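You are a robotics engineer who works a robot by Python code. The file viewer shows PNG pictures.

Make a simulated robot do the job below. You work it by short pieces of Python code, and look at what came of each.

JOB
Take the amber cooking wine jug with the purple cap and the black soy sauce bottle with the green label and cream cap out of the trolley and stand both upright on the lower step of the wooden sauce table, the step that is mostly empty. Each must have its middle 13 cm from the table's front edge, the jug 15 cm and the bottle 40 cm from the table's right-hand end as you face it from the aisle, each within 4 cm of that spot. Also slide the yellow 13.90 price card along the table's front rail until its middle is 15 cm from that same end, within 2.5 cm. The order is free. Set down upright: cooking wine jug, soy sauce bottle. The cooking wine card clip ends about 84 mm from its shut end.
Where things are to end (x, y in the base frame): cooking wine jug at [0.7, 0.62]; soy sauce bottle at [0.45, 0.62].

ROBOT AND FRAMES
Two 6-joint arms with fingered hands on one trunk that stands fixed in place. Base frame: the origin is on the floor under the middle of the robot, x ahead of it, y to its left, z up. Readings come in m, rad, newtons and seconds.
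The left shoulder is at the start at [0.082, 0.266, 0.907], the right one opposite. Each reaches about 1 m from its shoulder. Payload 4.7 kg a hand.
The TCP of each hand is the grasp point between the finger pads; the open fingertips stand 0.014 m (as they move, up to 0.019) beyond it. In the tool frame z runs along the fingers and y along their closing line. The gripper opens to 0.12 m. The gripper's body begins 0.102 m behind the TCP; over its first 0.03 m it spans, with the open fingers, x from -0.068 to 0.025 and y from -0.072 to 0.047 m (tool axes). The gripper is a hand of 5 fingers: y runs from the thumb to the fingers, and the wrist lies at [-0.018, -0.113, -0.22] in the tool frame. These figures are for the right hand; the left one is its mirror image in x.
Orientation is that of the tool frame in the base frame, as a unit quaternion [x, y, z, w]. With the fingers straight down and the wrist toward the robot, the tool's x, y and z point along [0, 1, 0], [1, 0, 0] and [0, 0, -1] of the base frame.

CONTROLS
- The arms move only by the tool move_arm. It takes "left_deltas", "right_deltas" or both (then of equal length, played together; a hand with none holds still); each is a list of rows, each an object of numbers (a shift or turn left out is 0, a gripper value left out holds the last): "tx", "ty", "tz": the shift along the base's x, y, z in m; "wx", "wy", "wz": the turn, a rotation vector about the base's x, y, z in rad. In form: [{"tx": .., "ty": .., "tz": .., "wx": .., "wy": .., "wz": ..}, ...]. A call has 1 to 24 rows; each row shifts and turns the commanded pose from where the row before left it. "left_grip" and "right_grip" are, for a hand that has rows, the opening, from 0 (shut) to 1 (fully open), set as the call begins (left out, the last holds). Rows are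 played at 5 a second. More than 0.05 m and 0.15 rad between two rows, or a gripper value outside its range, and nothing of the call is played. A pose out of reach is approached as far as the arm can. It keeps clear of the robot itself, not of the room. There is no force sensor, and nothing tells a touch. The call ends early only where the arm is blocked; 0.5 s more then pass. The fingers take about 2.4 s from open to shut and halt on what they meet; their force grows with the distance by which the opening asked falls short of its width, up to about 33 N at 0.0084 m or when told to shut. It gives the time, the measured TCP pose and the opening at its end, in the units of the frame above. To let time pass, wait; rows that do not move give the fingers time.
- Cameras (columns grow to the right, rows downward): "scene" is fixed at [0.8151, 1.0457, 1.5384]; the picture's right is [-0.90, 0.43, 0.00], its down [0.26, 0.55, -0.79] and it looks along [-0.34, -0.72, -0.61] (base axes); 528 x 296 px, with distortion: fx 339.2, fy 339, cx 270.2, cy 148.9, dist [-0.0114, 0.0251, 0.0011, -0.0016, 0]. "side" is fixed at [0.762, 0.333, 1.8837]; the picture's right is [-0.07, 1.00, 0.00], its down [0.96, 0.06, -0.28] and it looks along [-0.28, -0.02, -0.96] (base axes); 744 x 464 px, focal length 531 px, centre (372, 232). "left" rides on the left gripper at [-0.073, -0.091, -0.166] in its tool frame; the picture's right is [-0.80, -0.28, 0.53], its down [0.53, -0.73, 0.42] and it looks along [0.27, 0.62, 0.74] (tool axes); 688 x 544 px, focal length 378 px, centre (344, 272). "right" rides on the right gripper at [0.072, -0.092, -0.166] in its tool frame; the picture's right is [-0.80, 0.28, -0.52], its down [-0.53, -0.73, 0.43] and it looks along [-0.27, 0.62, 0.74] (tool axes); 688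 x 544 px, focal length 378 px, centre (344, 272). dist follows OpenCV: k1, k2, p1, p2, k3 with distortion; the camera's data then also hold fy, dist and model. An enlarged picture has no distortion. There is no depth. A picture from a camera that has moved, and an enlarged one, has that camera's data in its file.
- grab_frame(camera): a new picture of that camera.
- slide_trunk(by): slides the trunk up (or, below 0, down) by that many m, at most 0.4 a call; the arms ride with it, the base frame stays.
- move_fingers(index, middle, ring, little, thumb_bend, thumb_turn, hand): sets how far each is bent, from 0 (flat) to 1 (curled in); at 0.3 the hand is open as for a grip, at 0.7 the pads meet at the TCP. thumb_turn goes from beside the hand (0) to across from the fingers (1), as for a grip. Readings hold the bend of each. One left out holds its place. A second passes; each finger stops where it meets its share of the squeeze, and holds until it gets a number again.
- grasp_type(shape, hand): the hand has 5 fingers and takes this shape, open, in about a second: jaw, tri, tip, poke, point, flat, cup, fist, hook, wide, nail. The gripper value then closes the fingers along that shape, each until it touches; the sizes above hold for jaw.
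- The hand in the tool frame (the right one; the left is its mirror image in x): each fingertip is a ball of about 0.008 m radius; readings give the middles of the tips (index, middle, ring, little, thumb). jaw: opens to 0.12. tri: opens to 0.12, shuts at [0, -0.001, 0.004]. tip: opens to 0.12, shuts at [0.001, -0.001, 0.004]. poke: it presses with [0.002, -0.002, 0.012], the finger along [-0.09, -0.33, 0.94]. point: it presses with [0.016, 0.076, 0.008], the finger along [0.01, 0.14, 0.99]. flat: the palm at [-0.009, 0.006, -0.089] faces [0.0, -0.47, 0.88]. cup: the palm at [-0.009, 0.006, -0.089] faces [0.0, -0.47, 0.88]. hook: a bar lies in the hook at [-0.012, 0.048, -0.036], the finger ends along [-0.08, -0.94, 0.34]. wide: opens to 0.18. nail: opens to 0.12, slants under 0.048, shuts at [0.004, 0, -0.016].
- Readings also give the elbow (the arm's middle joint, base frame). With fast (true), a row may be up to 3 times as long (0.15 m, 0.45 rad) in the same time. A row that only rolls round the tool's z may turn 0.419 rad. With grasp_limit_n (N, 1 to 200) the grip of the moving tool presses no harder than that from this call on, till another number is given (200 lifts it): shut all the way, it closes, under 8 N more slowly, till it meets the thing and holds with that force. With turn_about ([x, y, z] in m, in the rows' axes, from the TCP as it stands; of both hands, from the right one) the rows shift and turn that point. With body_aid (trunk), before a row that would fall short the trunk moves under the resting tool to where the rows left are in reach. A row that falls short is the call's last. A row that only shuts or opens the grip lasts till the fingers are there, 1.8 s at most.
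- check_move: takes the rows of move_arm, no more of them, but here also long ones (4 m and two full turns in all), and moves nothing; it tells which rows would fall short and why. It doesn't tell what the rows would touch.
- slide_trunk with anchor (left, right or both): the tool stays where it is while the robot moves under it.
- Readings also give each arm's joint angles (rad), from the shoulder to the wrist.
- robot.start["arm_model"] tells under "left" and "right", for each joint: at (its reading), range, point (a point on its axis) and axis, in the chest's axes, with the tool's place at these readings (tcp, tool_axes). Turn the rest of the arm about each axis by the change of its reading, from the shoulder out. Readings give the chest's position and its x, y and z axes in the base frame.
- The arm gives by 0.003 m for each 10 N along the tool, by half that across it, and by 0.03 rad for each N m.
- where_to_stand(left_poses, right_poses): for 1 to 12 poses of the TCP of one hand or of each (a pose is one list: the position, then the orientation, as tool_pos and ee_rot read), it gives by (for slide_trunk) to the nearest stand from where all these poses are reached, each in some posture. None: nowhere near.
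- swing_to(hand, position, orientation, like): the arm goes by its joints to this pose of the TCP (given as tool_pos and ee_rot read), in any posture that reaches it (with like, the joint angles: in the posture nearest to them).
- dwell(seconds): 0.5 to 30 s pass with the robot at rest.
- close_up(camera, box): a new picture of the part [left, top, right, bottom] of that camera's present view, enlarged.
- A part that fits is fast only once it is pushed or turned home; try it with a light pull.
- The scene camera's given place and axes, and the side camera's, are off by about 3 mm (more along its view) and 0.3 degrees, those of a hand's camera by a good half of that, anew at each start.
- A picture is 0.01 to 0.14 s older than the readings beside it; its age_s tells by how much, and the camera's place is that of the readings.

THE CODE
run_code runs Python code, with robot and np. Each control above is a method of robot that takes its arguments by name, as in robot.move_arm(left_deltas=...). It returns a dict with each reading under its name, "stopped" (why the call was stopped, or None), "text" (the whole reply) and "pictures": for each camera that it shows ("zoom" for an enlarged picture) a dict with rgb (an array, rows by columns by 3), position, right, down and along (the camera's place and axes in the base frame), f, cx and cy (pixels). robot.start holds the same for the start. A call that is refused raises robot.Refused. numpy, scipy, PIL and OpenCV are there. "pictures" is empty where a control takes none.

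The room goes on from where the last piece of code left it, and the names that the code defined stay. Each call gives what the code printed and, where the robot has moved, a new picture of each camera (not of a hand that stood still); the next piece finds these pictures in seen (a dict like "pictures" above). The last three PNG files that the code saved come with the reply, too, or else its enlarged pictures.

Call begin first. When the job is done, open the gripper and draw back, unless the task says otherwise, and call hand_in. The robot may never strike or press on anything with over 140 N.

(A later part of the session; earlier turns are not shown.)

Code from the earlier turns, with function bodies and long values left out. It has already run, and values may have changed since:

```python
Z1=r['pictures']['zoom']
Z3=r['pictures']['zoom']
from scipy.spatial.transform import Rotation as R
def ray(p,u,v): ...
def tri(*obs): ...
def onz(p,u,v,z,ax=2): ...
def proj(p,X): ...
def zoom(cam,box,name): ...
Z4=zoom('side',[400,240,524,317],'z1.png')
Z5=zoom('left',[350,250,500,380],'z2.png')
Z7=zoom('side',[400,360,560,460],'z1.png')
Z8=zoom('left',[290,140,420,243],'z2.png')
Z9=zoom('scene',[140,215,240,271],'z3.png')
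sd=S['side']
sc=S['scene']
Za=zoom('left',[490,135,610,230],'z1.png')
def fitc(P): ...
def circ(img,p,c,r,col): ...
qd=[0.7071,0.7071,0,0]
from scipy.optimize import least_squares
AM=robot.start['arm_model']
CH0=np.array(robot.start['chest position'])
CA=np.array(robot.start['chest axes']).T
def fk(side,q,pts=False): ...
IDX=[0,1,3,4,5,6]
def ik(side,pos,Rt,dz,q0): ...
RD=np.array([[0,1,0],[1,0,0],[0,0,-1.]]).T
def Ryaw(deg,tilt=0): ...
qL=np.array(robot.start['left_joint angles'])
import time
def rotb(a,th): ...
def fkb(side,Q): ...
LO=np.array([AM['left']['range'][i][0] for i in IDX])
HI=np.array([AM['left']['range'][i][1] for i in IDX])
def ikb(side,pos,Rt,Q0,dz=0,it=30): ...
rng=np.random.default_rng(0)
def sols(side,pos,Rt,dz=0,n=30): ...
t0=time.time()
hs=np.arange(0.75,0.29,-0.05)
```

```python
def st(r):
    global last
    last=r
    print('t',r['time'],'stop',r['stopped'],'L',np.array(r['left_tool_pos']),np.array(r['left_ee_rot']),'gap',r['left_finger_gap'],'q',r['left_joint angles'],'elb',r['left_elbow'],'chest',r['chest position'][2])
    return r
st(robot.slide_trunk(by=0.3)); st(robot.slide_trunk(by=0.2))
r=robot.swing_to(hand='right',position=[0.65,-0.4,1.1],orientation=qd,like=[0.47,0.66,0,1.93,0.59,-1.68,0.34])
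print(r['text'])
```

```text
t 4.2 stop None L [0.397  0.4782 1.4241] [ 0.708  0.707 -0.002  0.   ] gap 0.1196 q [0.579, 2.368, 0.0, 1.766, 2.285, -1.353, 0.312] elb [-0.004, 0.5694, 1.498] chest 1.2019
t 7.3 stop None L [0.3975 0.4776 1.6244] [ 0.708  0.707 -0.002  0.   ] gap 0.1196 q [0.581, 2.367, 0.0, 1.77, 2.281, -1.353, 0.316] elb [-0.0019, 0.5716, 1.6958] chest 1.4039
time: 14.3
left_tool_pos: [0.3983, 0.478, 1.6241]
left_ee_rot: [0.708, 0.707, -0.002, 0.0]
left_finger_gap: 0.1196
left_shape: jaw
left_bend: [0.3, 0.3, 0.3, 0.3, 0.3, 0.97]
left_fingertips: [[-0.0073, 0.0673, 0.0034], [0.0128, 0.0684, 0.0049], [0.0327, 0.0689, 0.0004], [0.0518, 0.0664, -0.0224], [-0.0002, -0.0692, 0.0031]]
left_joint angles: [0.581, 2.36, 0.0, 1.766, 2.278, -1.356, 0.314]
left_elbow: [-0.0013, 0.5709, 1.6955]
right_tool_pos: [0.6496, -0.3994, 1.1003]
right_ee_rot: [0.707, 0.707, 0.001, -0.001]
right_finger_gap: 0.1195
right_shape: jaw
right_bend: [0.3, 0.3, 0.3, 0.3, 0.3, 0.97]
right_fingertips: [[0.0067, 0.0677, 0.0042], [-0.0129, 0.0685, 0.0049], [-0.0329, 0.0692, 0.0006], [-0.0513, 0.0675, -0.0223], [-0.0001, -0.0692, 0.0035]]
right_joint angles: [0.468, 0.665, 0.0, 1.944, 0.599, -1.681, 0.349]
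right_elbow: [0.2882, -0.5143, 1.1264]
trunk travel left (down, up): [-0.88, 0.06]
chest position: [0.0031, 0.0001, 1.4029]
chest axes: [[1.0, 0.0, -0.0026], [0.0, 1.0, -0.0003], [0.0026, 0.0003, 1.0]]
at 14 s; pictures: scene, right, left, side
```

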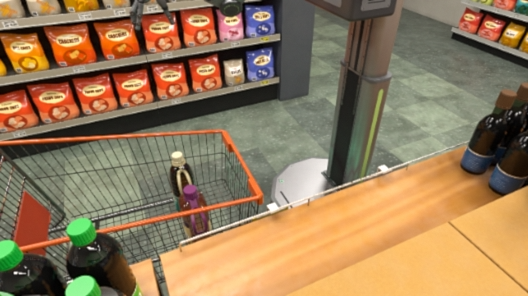

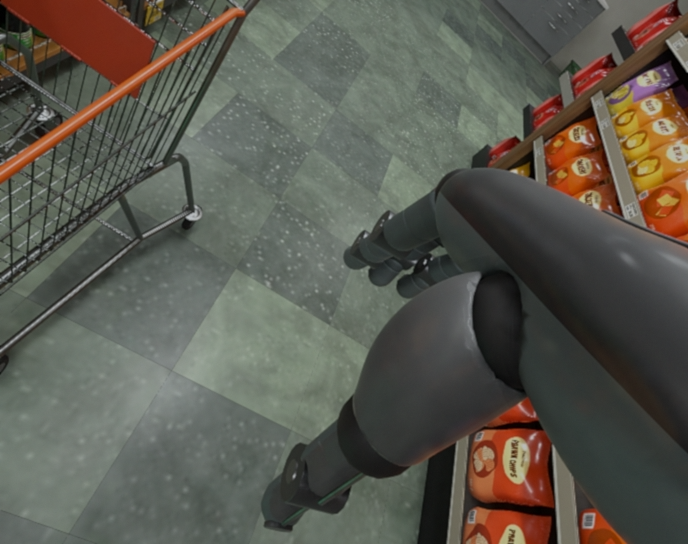

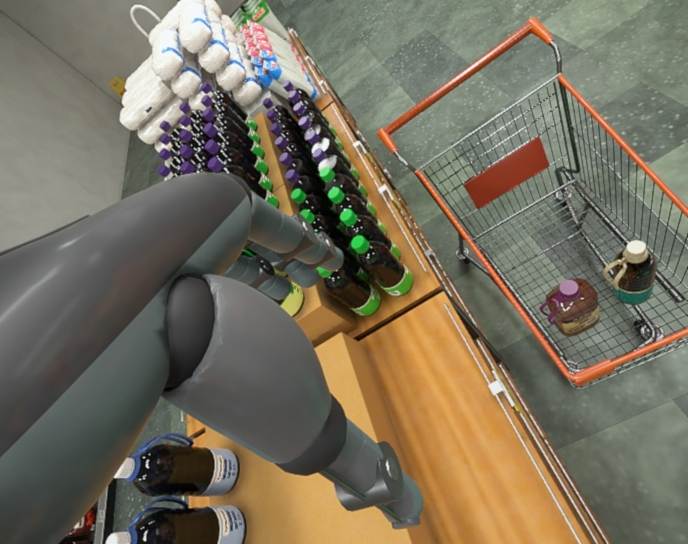

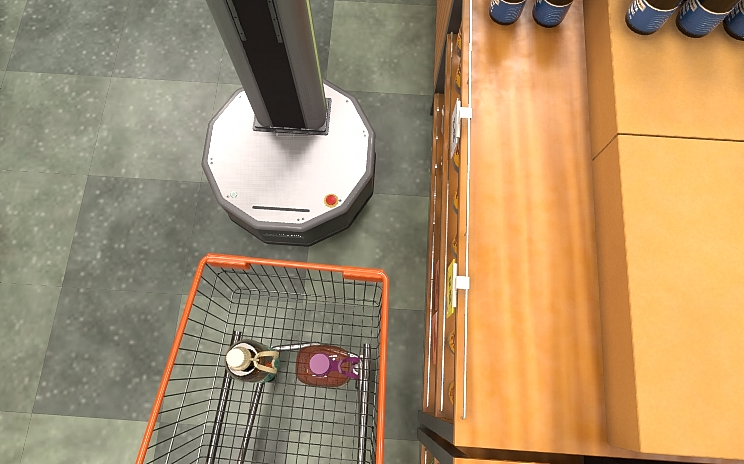

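```python
REF={k:dict(v) for k,v in seen.items()}
print(sols('left',[0.6,0.47,0.6],RD,n=100))
st(robot.swing_to(hand='left',position=[0.6,0.47,1.1],orientation=qd,like=[0.3,0.8,0,1.93,0.7,-1.5,0.35]))
r=st(robot.grasp_type(shape='poke',hand='left'))
print(r['left_fingertips'],r['left_bend'])
```

```text
[(array([ 0.3169,  0.91  ,  1.9874,  0.8003, -1.5133,  0.4107]), np.float64(0.4937843159151123), array([0.2169, 0.5959, 0.6688])), (array([ 0.3169,  0.9097,  1.9868, -2.3415,  1.5129, -2.7315]), np.float64(0.2704956604451958), array([0.2169, 0.5958, 0.6687]))]
t 20.7 stop None L [0.5992 0.4699 1.1007] [0.707 0.707 0.002 0.   ] gap 0.1196 q [0.309, 0.922, 0.0, 2.004, 0.805, -1.51, 0.422] elb [0.2131, 0.5979, 1.1722] chest 1.4035
t 22.3 stop None L [0.5992 0.47   1.1012] [0.707 0.707 0.002 0.   ] gap 0.0003 q [0.309, 0.923, 0.0, 2.005, 0.805, -1.51, 0.424] elb [0.2131, 0.5979, 1.1722] chest 1.4035
[[-0.0019, 0.0072, 0.0053], [0.0111, -0.0041, -0.0549], [0.0299, -0.0091, -0.0601], [0.0459, -0.0111, -0.0677], [-0.0129, -0.0002, -0.0452]] [0.67, 0.92, 0.92, 0.93, 1.0, 0.93]
at 22 s; pictures: scene, left, side
```

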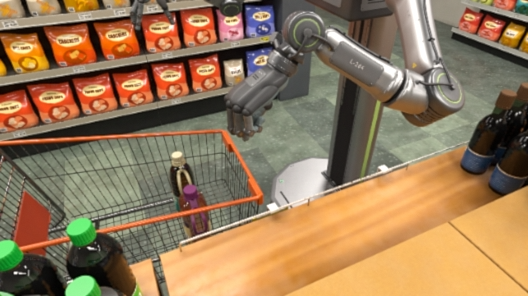

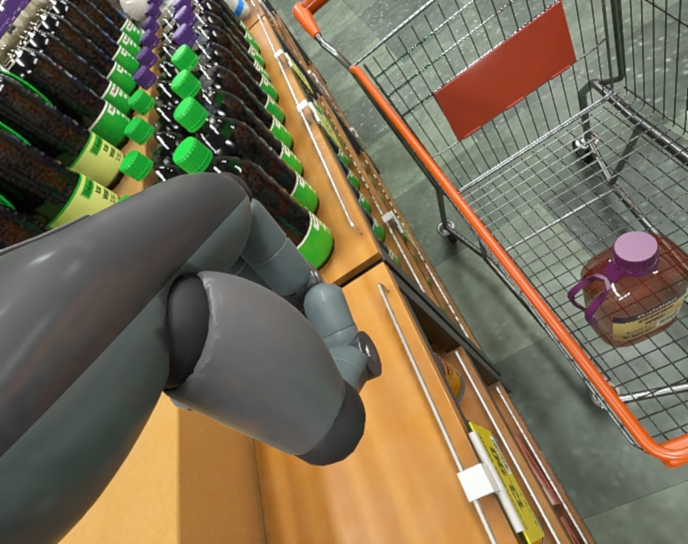

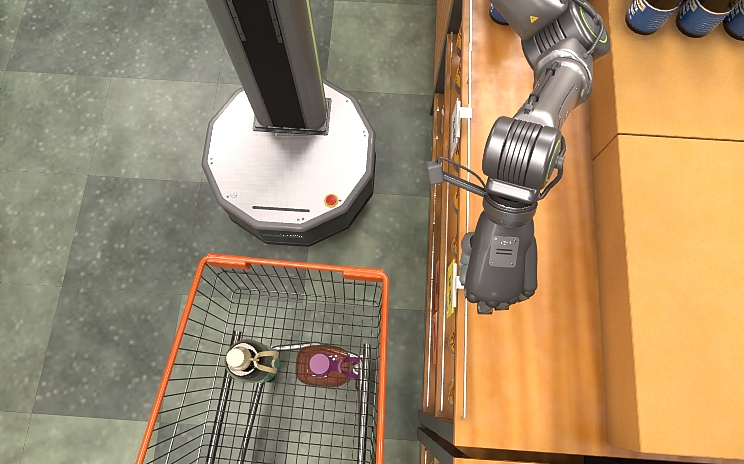

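```python
for uv in [(503,24),(547,27)]: print('low bottle front',onz(sd,*uv,0.835))
for uv in [(643,35),(695,37)]: print('up bottle front',onz(sd,*uv,0.964))
print('top of low bottle',onz(sc,507,92,-0.13,ax=0))
for x in (0.51,0.6,0.68):
  for dz in (0.45,0.5):
    print(x,dz,[(np.round(q,2).tolist(),round(m_,2),np.round(el,2).tolist()) for q,m_,el in sols('left',[x,0.488,0.865],RD,dz=dz,n=60)])
Zd=zoom('left',[420,400,600,542],'z1.png')
Ze=zoom('left',[330,230,450,325],'z2.png')
```

```text
low bottle front [-0.0721  0.5828  0.835 ]
low bottle front [-0.0707  0.6848  0.835 ]
up bottle front [0.0378 0.8353 0.964 ]
up bottle front [0.0355 0.9401 0.964 ]
top of low bottle [-0.13    0.5726  1.0948]
0.51 0.45 [([-0.06, 0.75, 1.94, 0.62, -1.15, 0.25], np.float64(0.57), [0.08, 0.56, 1.04]), ([-0.06, 0.75, 1.94, -2.52, 1.15, -2.89], np.float64(0.11), [0.08, 0.56, 1.04])]
0.51 0.5 [([-0.08, 0.67, 1.83, -2.57, 1.07, -2.98], np.float64(0.02), [0.07, 0.53, 1.07]), ([-0.08, 0.67, 1.83, 0.58, -1.07, 0.16], np.float64(0.68), [0.07, 0.53, 1.07])]
0.6 0.45 [([0.15, 0.67, 1.71, -2.54, 1.18, -3.0], np.float64(0.0), [0.16, 0.53, 1.03]), ([0.15, 0.67, 1.71, 0.6, -1.19, 0.14], np.float64(0.8), [0.16, 0.53, 1.03])]
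0.6 0.5 [([0.13, 0.6, 1.61, 0.57, -1.09, 0.07], np.float64(0.91), [0.16, 0.51, 1.06])]
0.68 0.45 [([0.34, 0.61, 1.46, 0.58, -1.16, 0.04], np.float64(0.85), [0.24, 0.5, 1.04])]
0.68 0.5 [([0.33, 0.56, 1.35, 0.56, -1.05, -0.02], np.float64(0.96), [0.24, 0.48, 1.07])]
at 22 s; pictures: z1.png, z2.png
```

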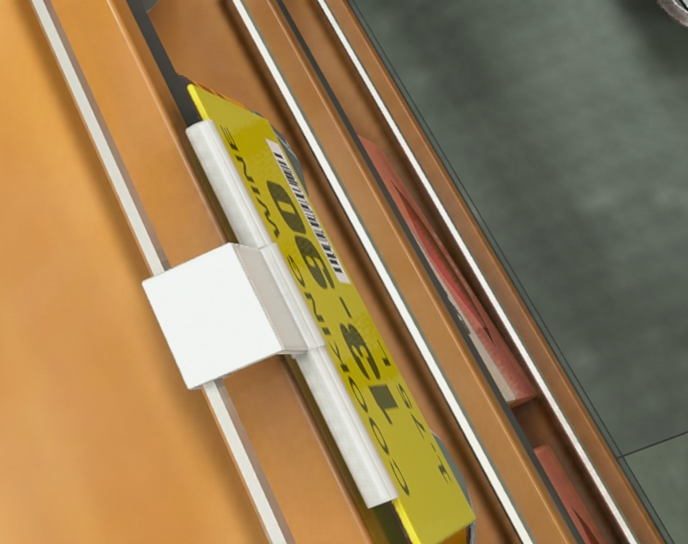

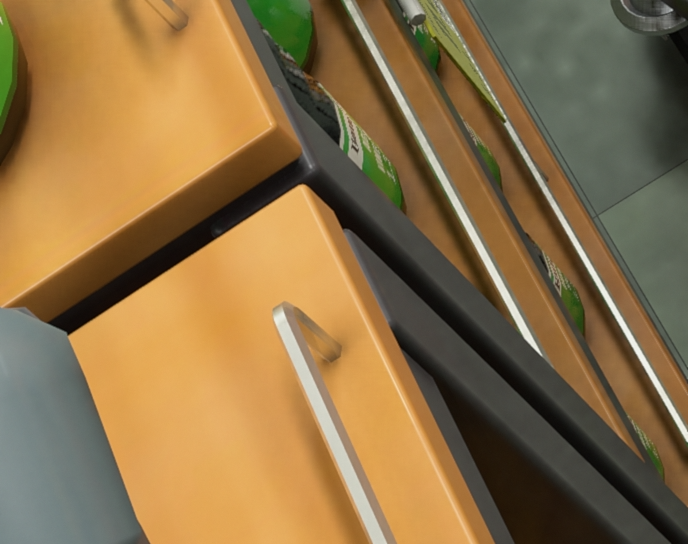

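```python
for n,a,b,c in [('+x-y',(339,291),(287,199),(229,243)),('+x+y',(415,295),(221,238),(143,281)),('-x+y',(416,221),(250,301),(188,388)),('-x-y',(340,218),(318,261),(282,350))]:
    print(n,tri((Z4,*a),(Z5,*b),(Zd,*c)),tri((Z5,*b),(Zd,*c)))
print('corner',tri((Z8,338,246),(Ze,303,186)),tri((Z7,255,396),(Z8,338,246),(Ze,303,186),(Z9,105,213)))
print('rail base',tri((Z8,354,349),(Ze,333,355)),tri((Z7,287,268),(Z8,354,349),(Ze,333,355),(Z9,217,193)))
print('rail top',tri((Z8,311,303),(Ze,281,307)))
print('rail', onz(Zd,215,395,0.861), onz(Zd,150,260,0.861))
```

```text
+x-y (array([0.5631, 0.4845, 0.8642]), array([0.0008, 0.0005, 0.0012])) (array([0.5615, 0.4841, 0.8678]), array([0.0003, 0.0003]))
+x+y (array([0.5629, 0.5087, 0.8648]), array([0.0006, 0.0005, 0.001 ])) (array([0.5615, 0.5079, 0.868 ]), array([0., 0.]))
-x+y (array([0.5387, 0.5088, 0.8648]), array([0.0005, 0.0002, 0.0007])) (array([0.5379, 0.5084, 0.8668]), array([0.0002, 0.0002]))
-x-y (array([0.539 , 0.4844, 0.8641]), array([0.0008, 0.0004, 0.0011])) (array([0.5377, 0.484 , 0.8672]), array([0.0001, 0.0001]))
corner (array([0.8507, 0.4936, 0.8309]), array([0.0001, 0.0001])) (array([0.8467, 0.4916, 0.8368]), array([0.0039, 0.0022, 0.001 , 0.003 ]))
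rail base (array([0.7986, 0.5037, 0.835 ]), array([0.0004, 0.0004])) (array([0.798 , 0.5028, 0.8373]), array([0.0038, 0.0015, 0.0011, 0.0027]))
rail top (array([0.8009, 0.5044, 0.8601]), array([0.0001, 0.0001]))
rail [0.5351 0.5048 0.861 ] [0.566  0.5059 0.861 ]
at 22 s; pictures: none, as the robot has not moved
```

```python
def rows_to(pos,Rt=None,step=0.03,astep=0.08,side='left',ease=True):
    p0=np.array(last[side+'_tool_pos']);d=np.array(pos)-p0
    w=np.zeros(3) if Rt is None else R.from_matrix(Rt@R.from_quat(last[side+'_ee_rot']).as_matrix().T).as_rotvec()
    return rows_d(d,w,step,astep,ease)
def rows_d(d,w=(0,0,0),step=0.03,astep=0.08,ease=True):
    d=np.array(d,float);w=np.array(w,float)
    n=max(np.linalg.norm(d)/step,np.linalg.norm(w)/astep)
    n=int(np.ceil(n*(1.5 if ease else 1)));n=max(n,1)
    s=np.linspace(0,1,n+1)
    if ease: s=3*s**2-2*s**3
    return [dict(zip(['tx','ty','tz','wx','wy','wz'],map(float,np.r_[d,w]*k))) for k in np.diff(s)]
def play(rows,side='left',**kw):
    for i in range(0,len(rows),24):
        r=robot.move_arm(**{side+'_deltas':rows[i:i+24]},**kw)
        if r['stopped'] or 'short' in r['text']:
            print(r['text']);st(r);raise RuntimeError('stopped')
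    return st(r)
def goto(pos,Rt=None,step=0.03,astep=0.08,side='left',**kw):
    return play(rows_to(pos,Rt,step,astep,side),side,**kw)
def tips(r=None,side='left'):
    r=r or last
    return np.array(r[side+'_tool_pos'])+R.from_quat(r[side+'_ee_rot']).apply(np.array(r[side+'_fingertips']))
rows=rows_to([0.510,0.4904,0.905],RD)
print(robot.check_move(left_deltas=rows)['text'])
play(rows); print(tips())
Zf=zoom('left',[280,300,520,490],'z1.png')
Zg=zoom('scene',[220,160,330,222],'z2.png')
```

```text
every row is in reach
left fingertips at the last pose, as now bent (base frame): [[0.518, 0.488, 0.898], [0.507, 0.502, 0.959], [0.502, 0.521, 0.964], [0.5, 0.537, 0.972], [0.511, 0.478, 0.949]]
t 24.9 stop None L [0.5121 0.4893 0.9039] [ 0.708  0.707 -0.001  0.   ] gap 0.0003 q [-0.07, 0.742, 0.0, 1.922, 0.613, -1.129, 0.236] elb [0.0716, 0.557, 1.0887] chest 1.4027
[[0.5134 0.4858 0.9001]
 [0.5068 0.5007 0.9591]
 [0.5035 0.5181 0.9685]
 [0.5027 0.5337 0.978 ]
 [0.5079 0.4825 0.9517]]
at 25 s; pictures: scene, left, side, z1.png, z2.png
```

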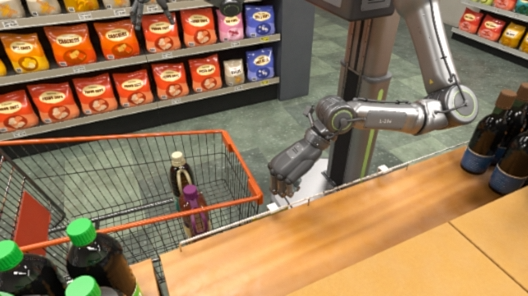

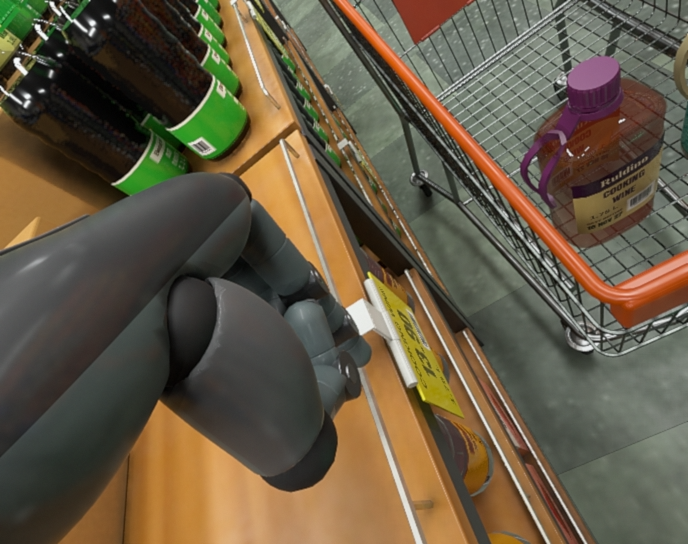

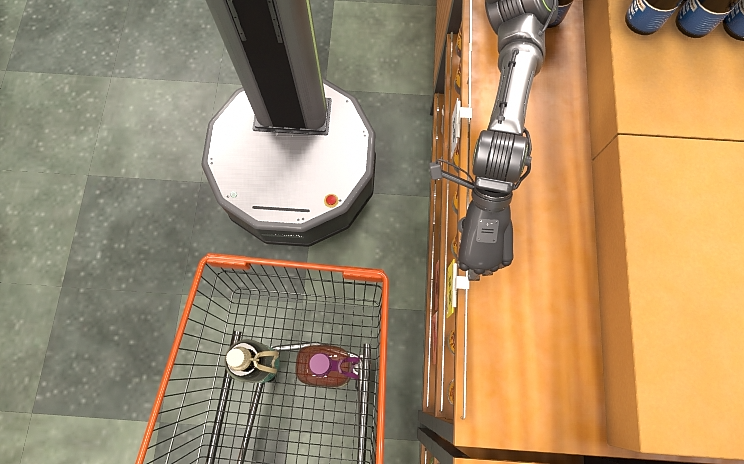

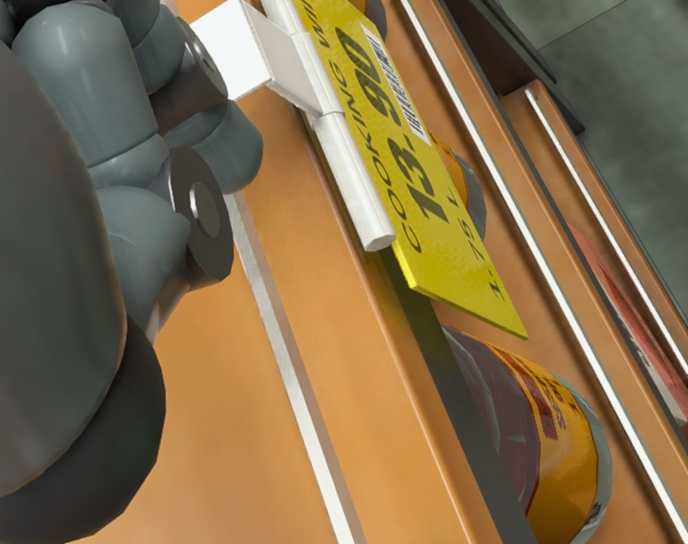

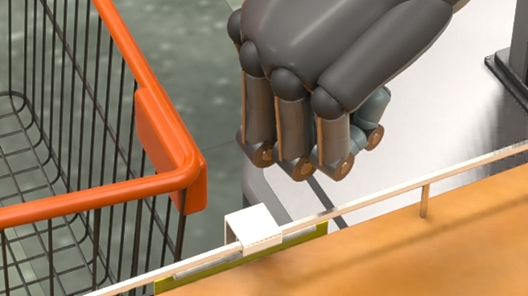

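```python
play(rows_d(np.array([0.514,0.4885,0.860])-tips()[0],step=0.012)); print(tips()[0])
Zf=zoom('left',[280,300,460,442],'z1.png')
play(rows_d([0.045,0,0],step=0.008)); print(tips()[0],last['left_bend'])
Zg=zoom('left',[280,300,460,442],'z2.png')
Zh=zoom('scene',[210,170,320,232],'z3.png')
```

```text
t 26.5 stop None L [0.5125 0.4928 0.8633] [ 0.708  0.707 -0.002  0.   ] gap 0.0003 q [-0.077, 0.679, 0.0, 1.827, 0.59, -1.058, 0.157] elb [0.0675, 0.5355, 1.0673] chest 1.4027
[0.5138 0.4893 0.8595]
t 28.9 stop None L [0.5557 0.4936 0.866 ] [ 0.708  0.707 -0.002  0.001] gap 0.0003 q [0.024, 0.651, 0.0, 1.728, 0.592, -1.077, 0.113] elb [0.1109, 0.5256, 1.0659] chest 1.4027
[0.5575 0.4912 0.862 ] [0.71, 0.93, 0.95, 0.96, 1.0, 1.0]
at 29 s; pictures: scene, left, side, z1.png, z2.png, z3.png
```

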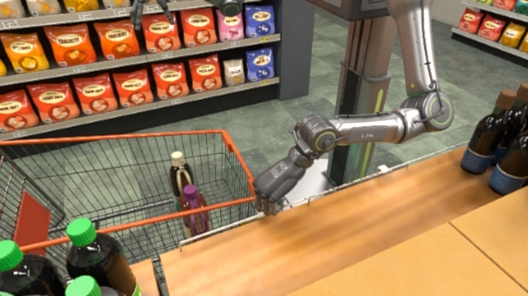

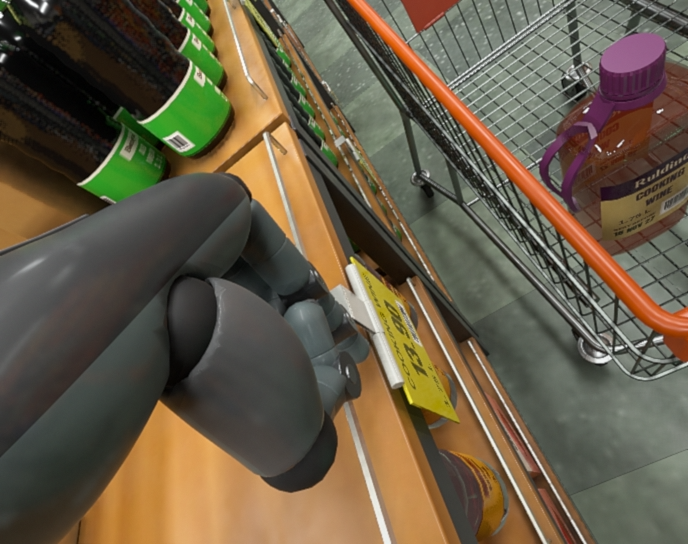

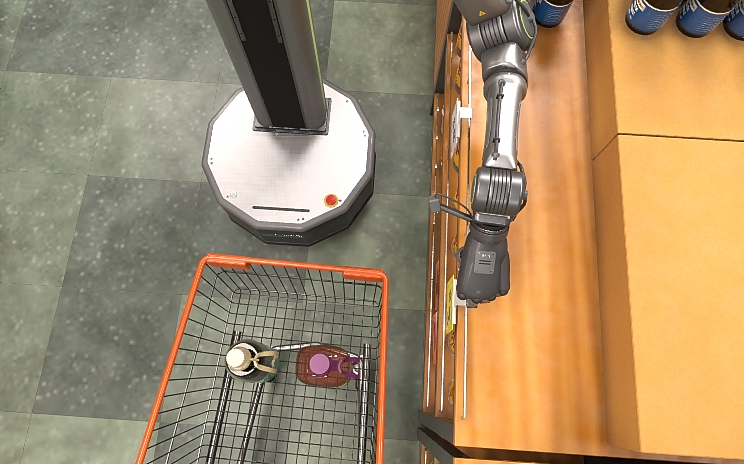

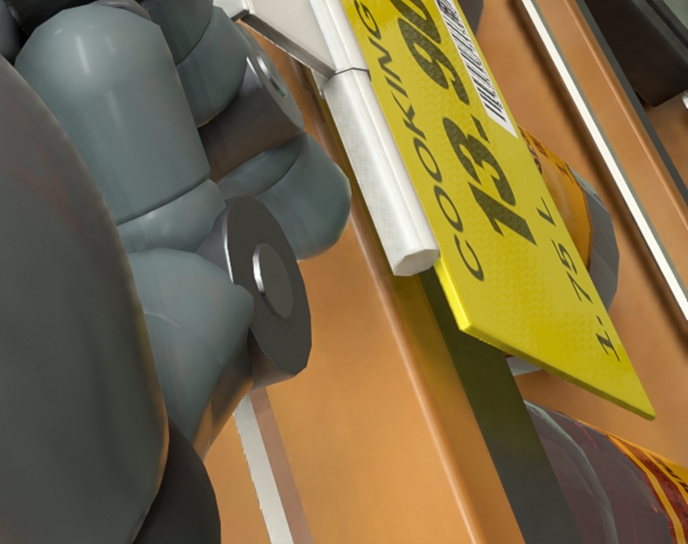

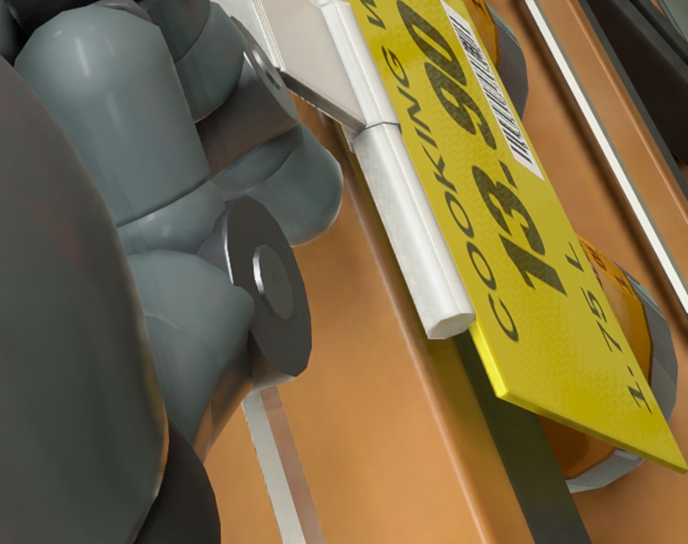

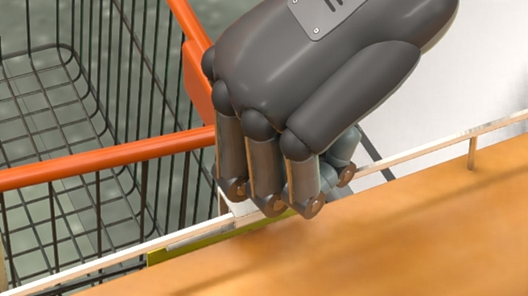

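```python
print(onz(Zf,465,328,0.828),onz(Zg,503,395,0.828))
Zi=zoom('side',[400,260,524,337],'z1.png')
```

```text
[0.4976 0.484  0.828 ] [0.5306 0.483  0.828 ]
at 29 s; pictures: z1.png
```

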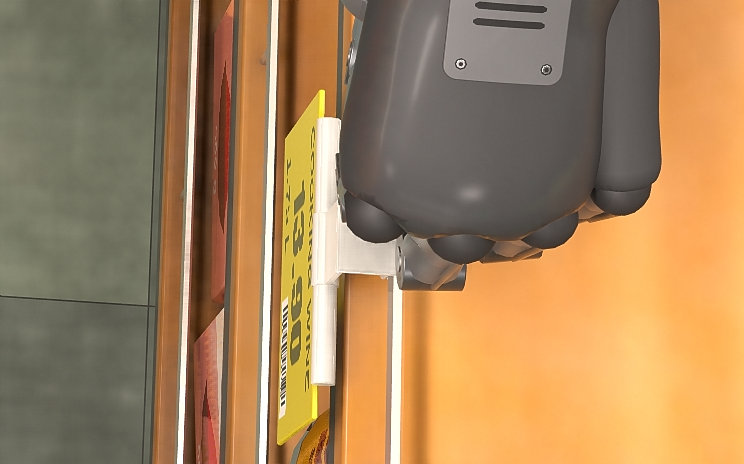

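```python
play(rows_d([0.045,0,0],step=0.008)); print(tips()[0],last['left_bend'])
if last['left_tool_pos'][2]<0.869:
    play(rows_d([0.045,0,0],step=0.008)); print(tips()[0],last['left_bend'])
Zg=zoom('left',[280,300,460,442],'z2.png')
Zi=zoom('side',[400,300,524,377],'z1.png')
```

```text
t 31.5 stop None L [0.6014 0.4934 0.863 ] [ 0.708  0.707 -0.002  0.   ] gap 0.0003 q [0.131, 0.616, 0.0, 1.604, 0.583, -1.079, 0.063] elb [0.1583, 0.5121, 1.0628] chest 1.4025
[0.6001 0.4903 0.8597] [0.72, 0.93, 0.95, 0.96, 1.0, 1.0]
t 34.0 stop None L [0.6458 0.4922 0.8656] [ 0.708  0.707 -0.002  0.   ] gap 0.0003 q [0.236, 0.588, 0.0, 1.475, 0.578, -1.07, 0.017] elb [0.2037, 0.4976, 1.0665] chest 1.4025
[0.6465 0.4886 0.861 ] [0.71, 0.93, 0.95, 0.96, 1.0, 1.0]
at 34 s; pictures: scene, left, side, z2.png, z1.png
```

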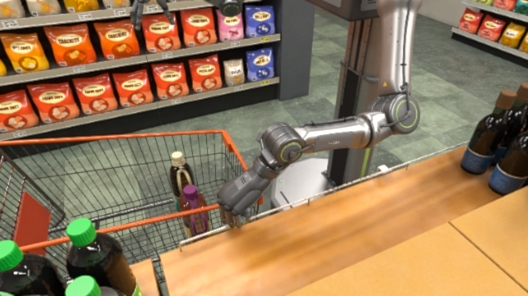

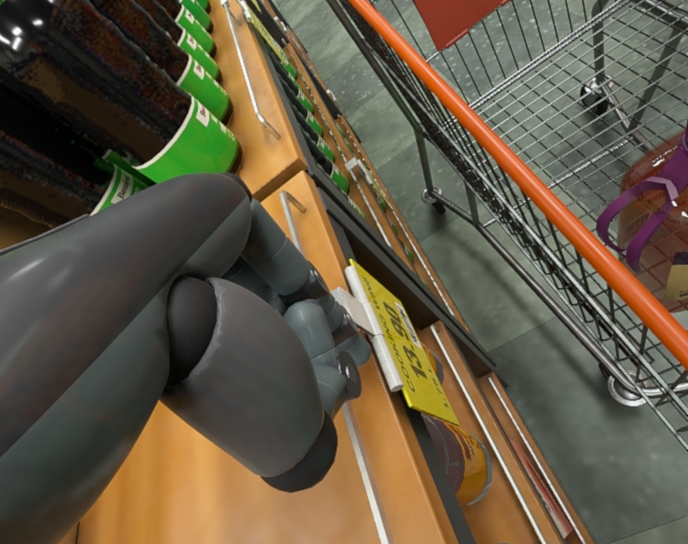

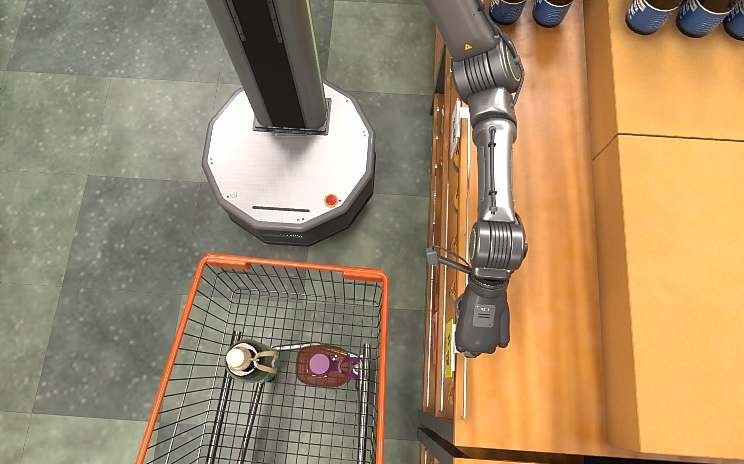

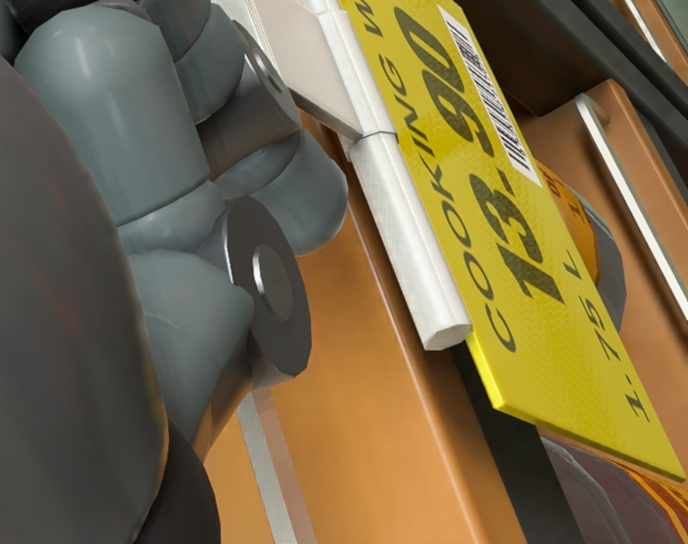

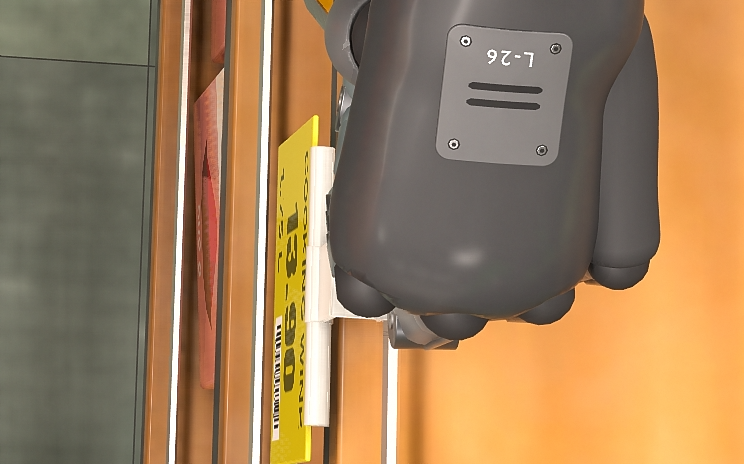

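```python
c1=onz(Zg,498,406,0.828)[0]+0.055; c2=(onz(Zi,317,116,0.829)[0]+onz(Zi,310,462,0.829)[0])/2
print(c1,c2)
rem=0.700-(c1+c2)/2; print(rem)
assert 0<rem<0.04
play(rows_d([rem,0,0],step=0.006))
play(rows_d([-0.02,0,0.003],step=0.01))
play(rows_d([-0.02,-0.02,0.13],step=0.03))
goto([0.66,0.30,1.02],RD)
Zi=zoom('side',[380,320,604,460],'z1.png')
```

```text
0.6746215819094642 0.6741244936235153
0.02562696223351013
t 36.0 stop None L [0.67  0.494 0.864] [ 0.708  0.707 -0.002  0.   ] gap 0.0003 q [0.297, 0.576, 0.0, 1.388, 0.578, -1.052, -0.016] elb [0.2277, 0.4922, 1.0698] chest 1.4025
t 37.5 stop None L [0.6519 0.4934 0.8661] [ 0.708  0.707 -0.002  0.   ] gap 0.0003 q [0.25, 0.588, 0.0, 1.459, 0.579, -1.07, 0.012] elb [0.2059, 0.4978, 1.0678] chest 1.4025
t 39.4 stop None L [0.6323 0.4726 0.9969] [ 0.708  0.707 -0.002  0.   ] gap 0.0003 q [0.271, 0.728, 0.0, 1.796, 0.644, -1.361, 0.23] elb [0.2126, 0.5446, 1.1051] chest 1.4025
t 42.6 stop None L [0.6618 0.302  1.0195] [ 0.708  0.707 -0.002  0.   ] gap 0.0003 q [0.429, 0.311, 0.0, 1.911, 0.251, -1.669, 0.211] elb [0.2873, 0.378, 1.0489] chest 1.4027
at 43 s; pictures: scene, left, side, z1.png
```

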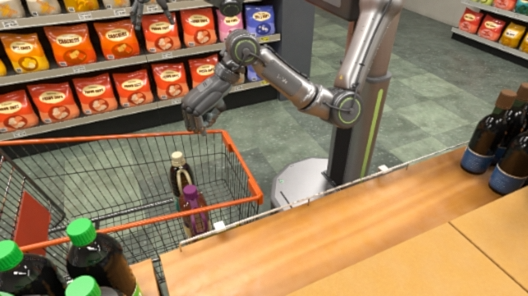

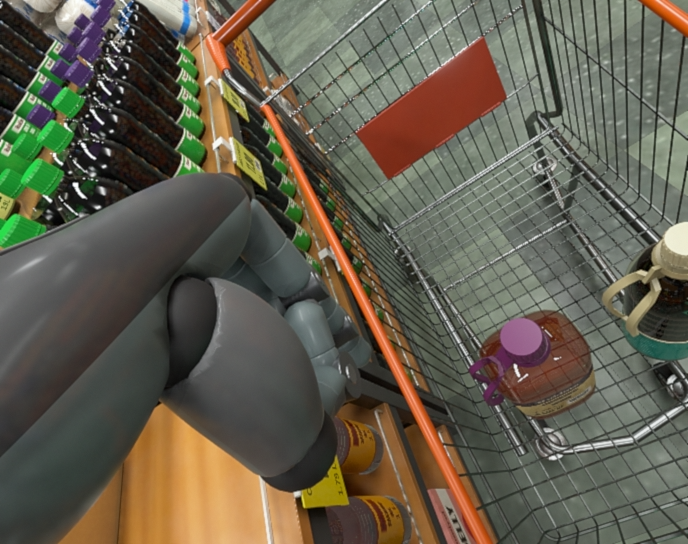

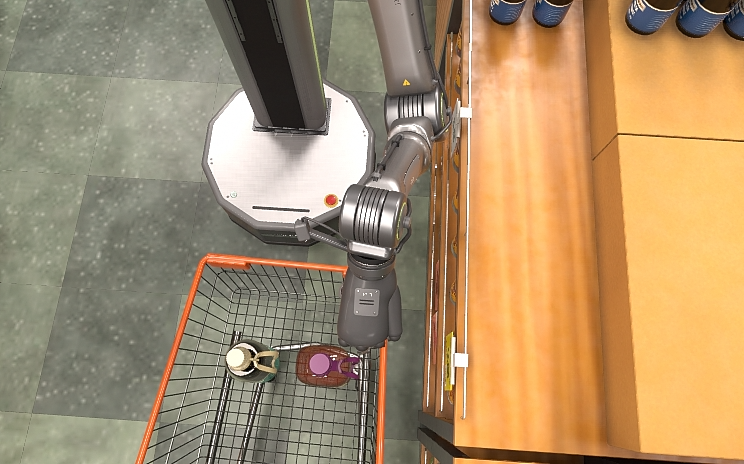

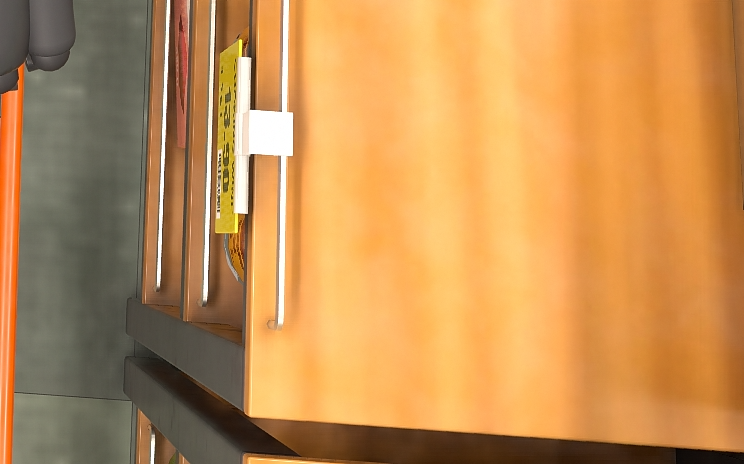

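```python
cc=onz(Zi,271,133,0.865); ce=onz(Zi,249,417,0.835); print('clip',cc,'corner',ce,'dist',ce[0]-cc[0])
r=st(robot.grasp_type(shape='tri',hand='left')); r=st(robot.dwell(seconds=1.0)); print(r['left_fingertips'],r['left_bend'])
r=st(robot.move_arm(left_deltas=[{}]*8,left_grip=0.044/0.12)); print(r['left_fingertips'],r['left_bend'])
Zf=zoom('left',[220,230,480,436],'z1.png')
Zg=zoom('scene',[160,70,280,150],'z2.png')
```

```text
clip [0.699  0.4963 0.865 ] corner [0.8516 0.4919 0.835 ] dist 0.15257840526844912
t 43.5 stop None L [0.6619 0.3022 1.0192] [ 0.708  0.707 -0.002  0.   ] gap 0.1125 q [0.429, 0.311, 0.0, 1.909, 0.251, -1.669, 0.211] elb [0.2873, 0.378, 1.0489] chest 1.4027
t 44.6 stop None L [0.6619 0.3021 1.0193] [ 0.708  0.707 -0.002  0.   ] gap 0.1143 q [0.429, 0.311, 0.0, 1.911, 0.251, -1.669, 0.211] elb [0.2873, 0.378, 1.0489] chest 1.4027
[[-0.0109, 0.0684, 0.0037], [0.0092, 0.0685, 0.0053], [0.0287, -0.0087, -0.0646], [0.0422, -0.0093, -0.0736], [0.0005, -0.0685, 0.0015]] [0.3, 0.3, 0.95, 0.96, 0.32, 0.97]
t 47.7 stop None L [0.6619 0.3021 1.0193] [ 0.708  0.707 -0.002  0.   ] gap 0.043 q [0.429, 0.311, 0.0, 1.911, 0.251, -1.669, 0.211] elb [0.2873, 0.378, 1.0489] chest 1.4027
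[[-0.0111, 0.0296, 0.0052], [0.0107, 0.0303, 0.0048], [0.0285, -0.0094, -0.066], [0.0431, -0.0094, -0.0732], [0.0002, -0.032, 0.0041]] [0.55, 0.56, 0.95, 0.96, 0.56, 1.0]
at 48 s; pictures: scene, left, side, z1.png, z2.png
```

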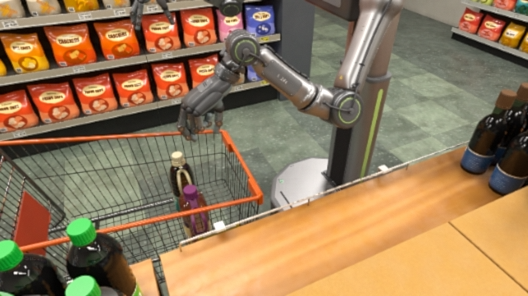

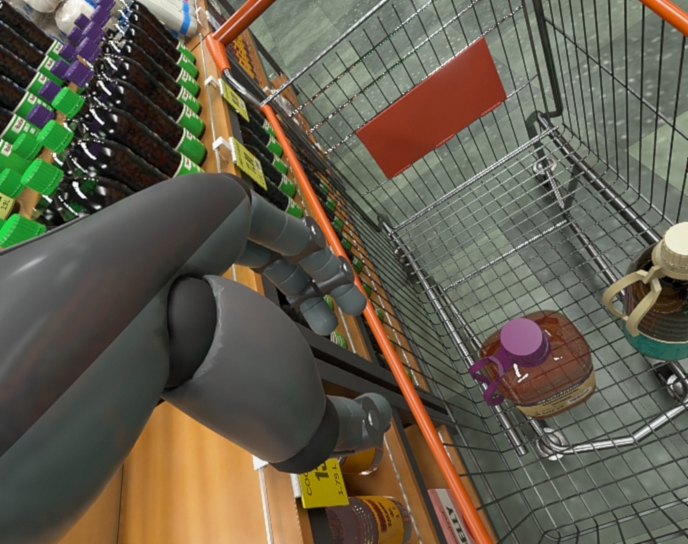

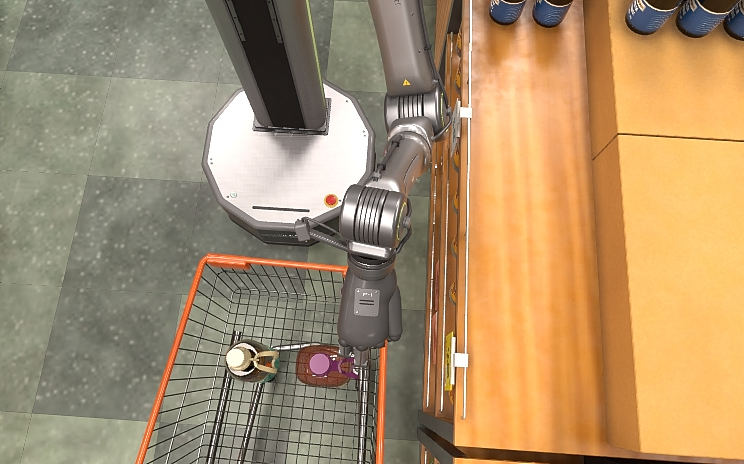

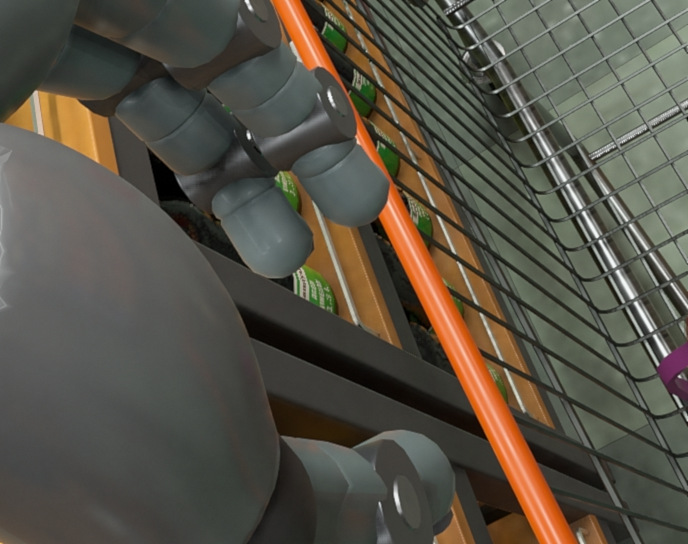

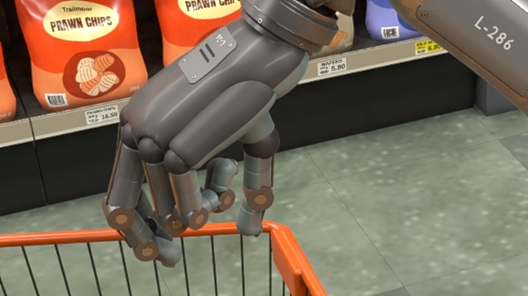

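```python
Zj=zoom('left',[460,290,610,420],'z3.png')
st(robot.move_arm(left_deltas=[{}]*3,left_grip=0.75))
st(robot.slide_trunk(by=-0.1))
rows=rows_to([0.718,0.2205,0.82],RD)
print(robot.check_move(left_deltas=rows)['text'])
play(rows); print(tips())
Zk=zoom('left',[300,290,540,480],'z1.png')
Zl=zoom('scene',[140,130,270,215],'z2.png')
```

```text
t 49.3 stop None L [0.6619 0.3021 1.0193] [ 0.708  0.707 -0.002  0.   ] gap 0.0901 q [0.429, 0.311, 0.0, 1.911, 0.251, -1.669, 0.211] elb [0.2873, 0.378, 1.0489] chest 1.4027
t 51.2 stop None L [0.661  0.2997 0.9212] [ 0.708  0.707 -0.002  0.   ] gap 0.0901 q [0.426, 0.307, 0.0, 1.908, 0.248, -1.662, 0.208] elb [0.286, 0.3814, 0.9522] chest 1.307
every row is in reach
left fingertips at the last pose, as now bent (base frame): [[0.771, 0.211, 0.814], [0.771, 0.232, 0.815], [0.708, 0.251, 0.885], [0.708, 0.265, 0.892], [0.663, 0.222, 0.815]]
t 53.4 stop None L [0.7183 0.2217 0.8204] [0.708 0.706 0.001 0.   ] gap 0.0901 q [0.456, 0.073, 0.0, 1.564, 0.016, -1.351, 0.131] elb [0.2891, 0.2819, 0.9348] chest 1.3073
[[0.7716 0.211  0.816 ]
 [0.772  0.231  0.8153]
 [0.7089 0.2501 0.8864]
 [0.7089 0.2647 0.8936]
 [0.6637 0.2216 0.8165]]
at 53 s; pictures: scene, right, left, side, z3.png, z1.png, z2.png
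```

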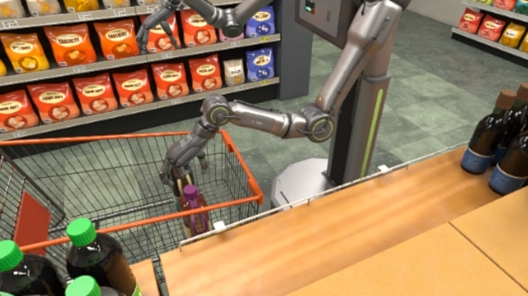

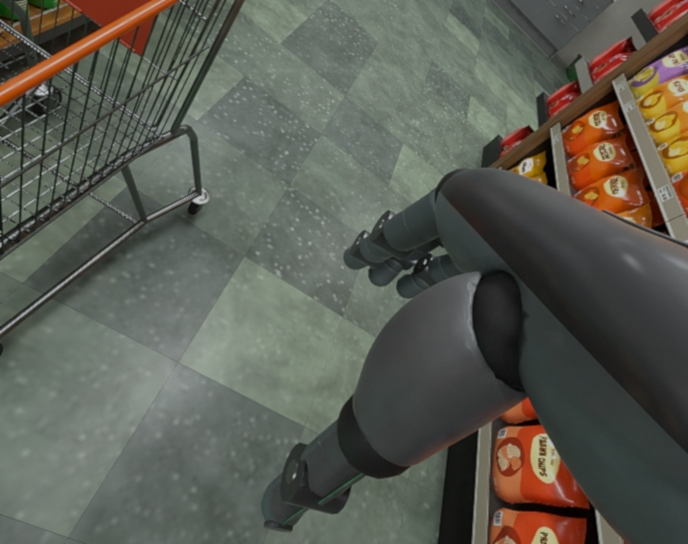

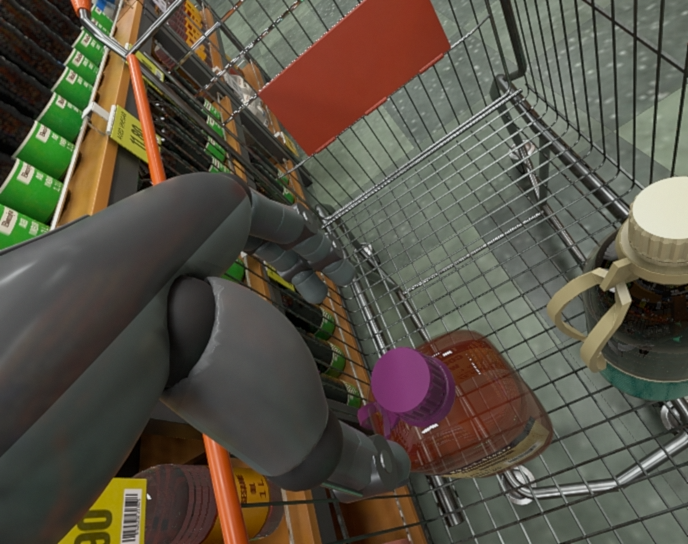

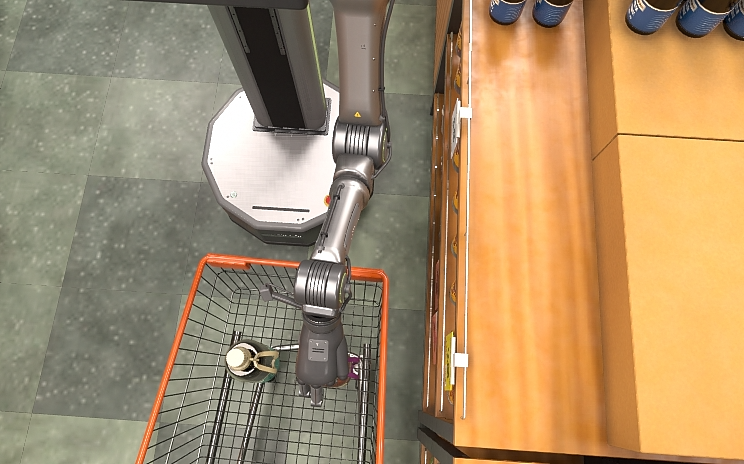

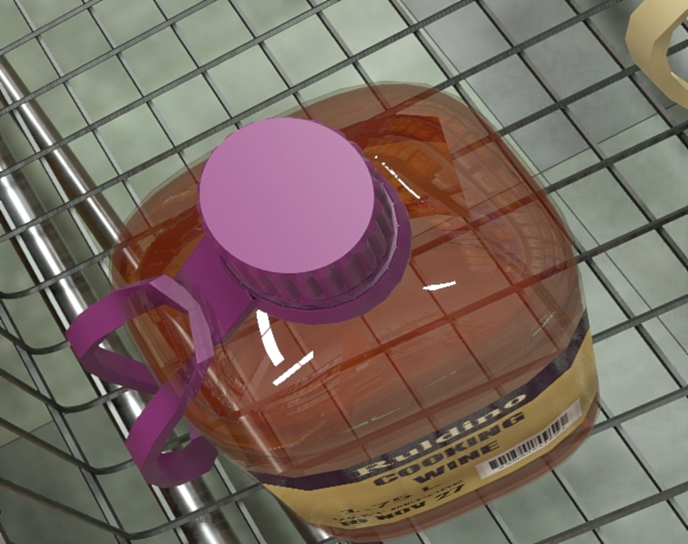

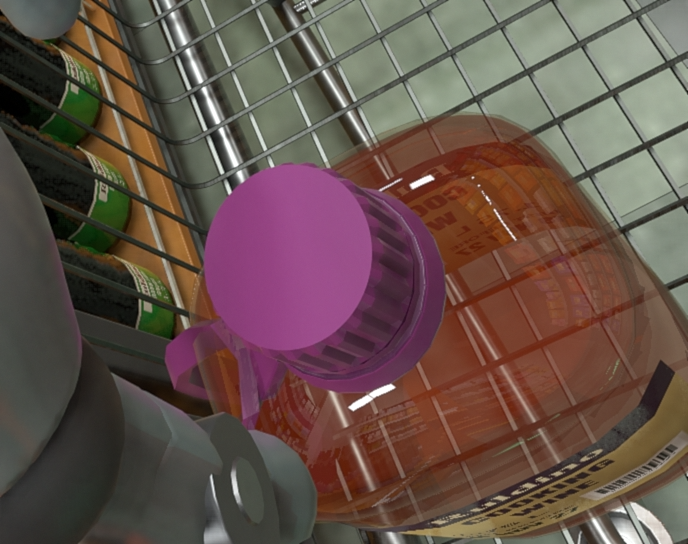

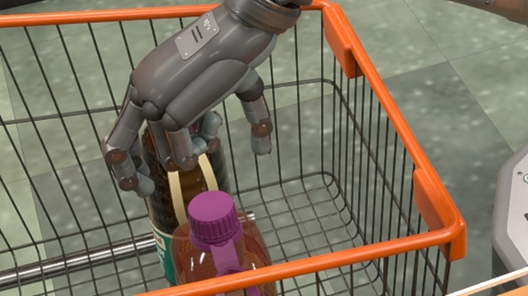

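```python
print(tri((Za,298,154),(Zj,287,195),(Zk,288,257)))
print(tri((Zj,287,195),(Zk,288,257)))
print(tri((Za,298,154),(Zj,287,195),(Zk,288,257),(Zl,211,205),(Z1,445,237),(Z3,118,140)))
for z in (0.755,0.758,0.761):
    print(z,fitc([onz(Zk,*uv,z) for uv in [(205,270),(290,165),(372,240),(285,350),(225,200),(350,312),(350,187),(225,325)]]))
Zm=zoom('left',[540,160,688,277],'z1.png')
```

```text
(array([0.717 , 0.2201, 0.7585]), array([0.0004, 0.0014, 0.0013]))
(array([0.716 , 0.2196, 0.7609]), array([0.0013, 0.0013]))
(array([0.715 , 0.2201, 0.763 ]), array([0.002 , 0.0017, 0.0015, 0.0043, 0.0042, 0.0012]))
0.755 (array([0.7182, 0.222 ]), np.float64(0.020865137264048653))
0.758 (array([0.7169, 0.221 ]), np.float64(0.02059357365540506))
0.761 (array([0.7157, 0.22  ]), np.float64(0.0203220100467632))
at 53 s; pictures: z1.png
```

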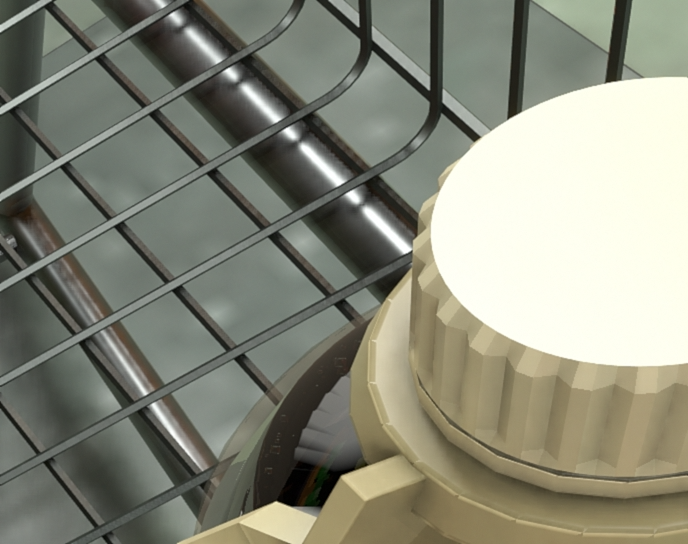

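```python
goto([0.7168,0.2205,0.748],RD,step=0.015,left_grip=0.6); print(tips())
Zk=zoom('left',[240,250,460,424],'z1.png')
Zl=zoom('scene',[150,155,250,220],'z2.png')
```

```text
t 55.5 stop None L [0.7156 0.2214 0.7461] [ 0.705  0.709  0.001 -0.001] gap 0.0719 q [0.414, 0.051, 0.0, 1.403, -0.01, -1.152, 0.129] elb [0.2756, 0.2744, 0.9288] chest 1.3073
[[0.7594 0.2114 0.7408]
 [0.7605 0.2324 0.7413]
 [0.7067 0.2515 0.8125]
 [0.706  0.2642 0.8194]
 [0.67   0.2205 0.7416]]
at 55 s; pictures: scene, left, side, z1.png, z2.png
```

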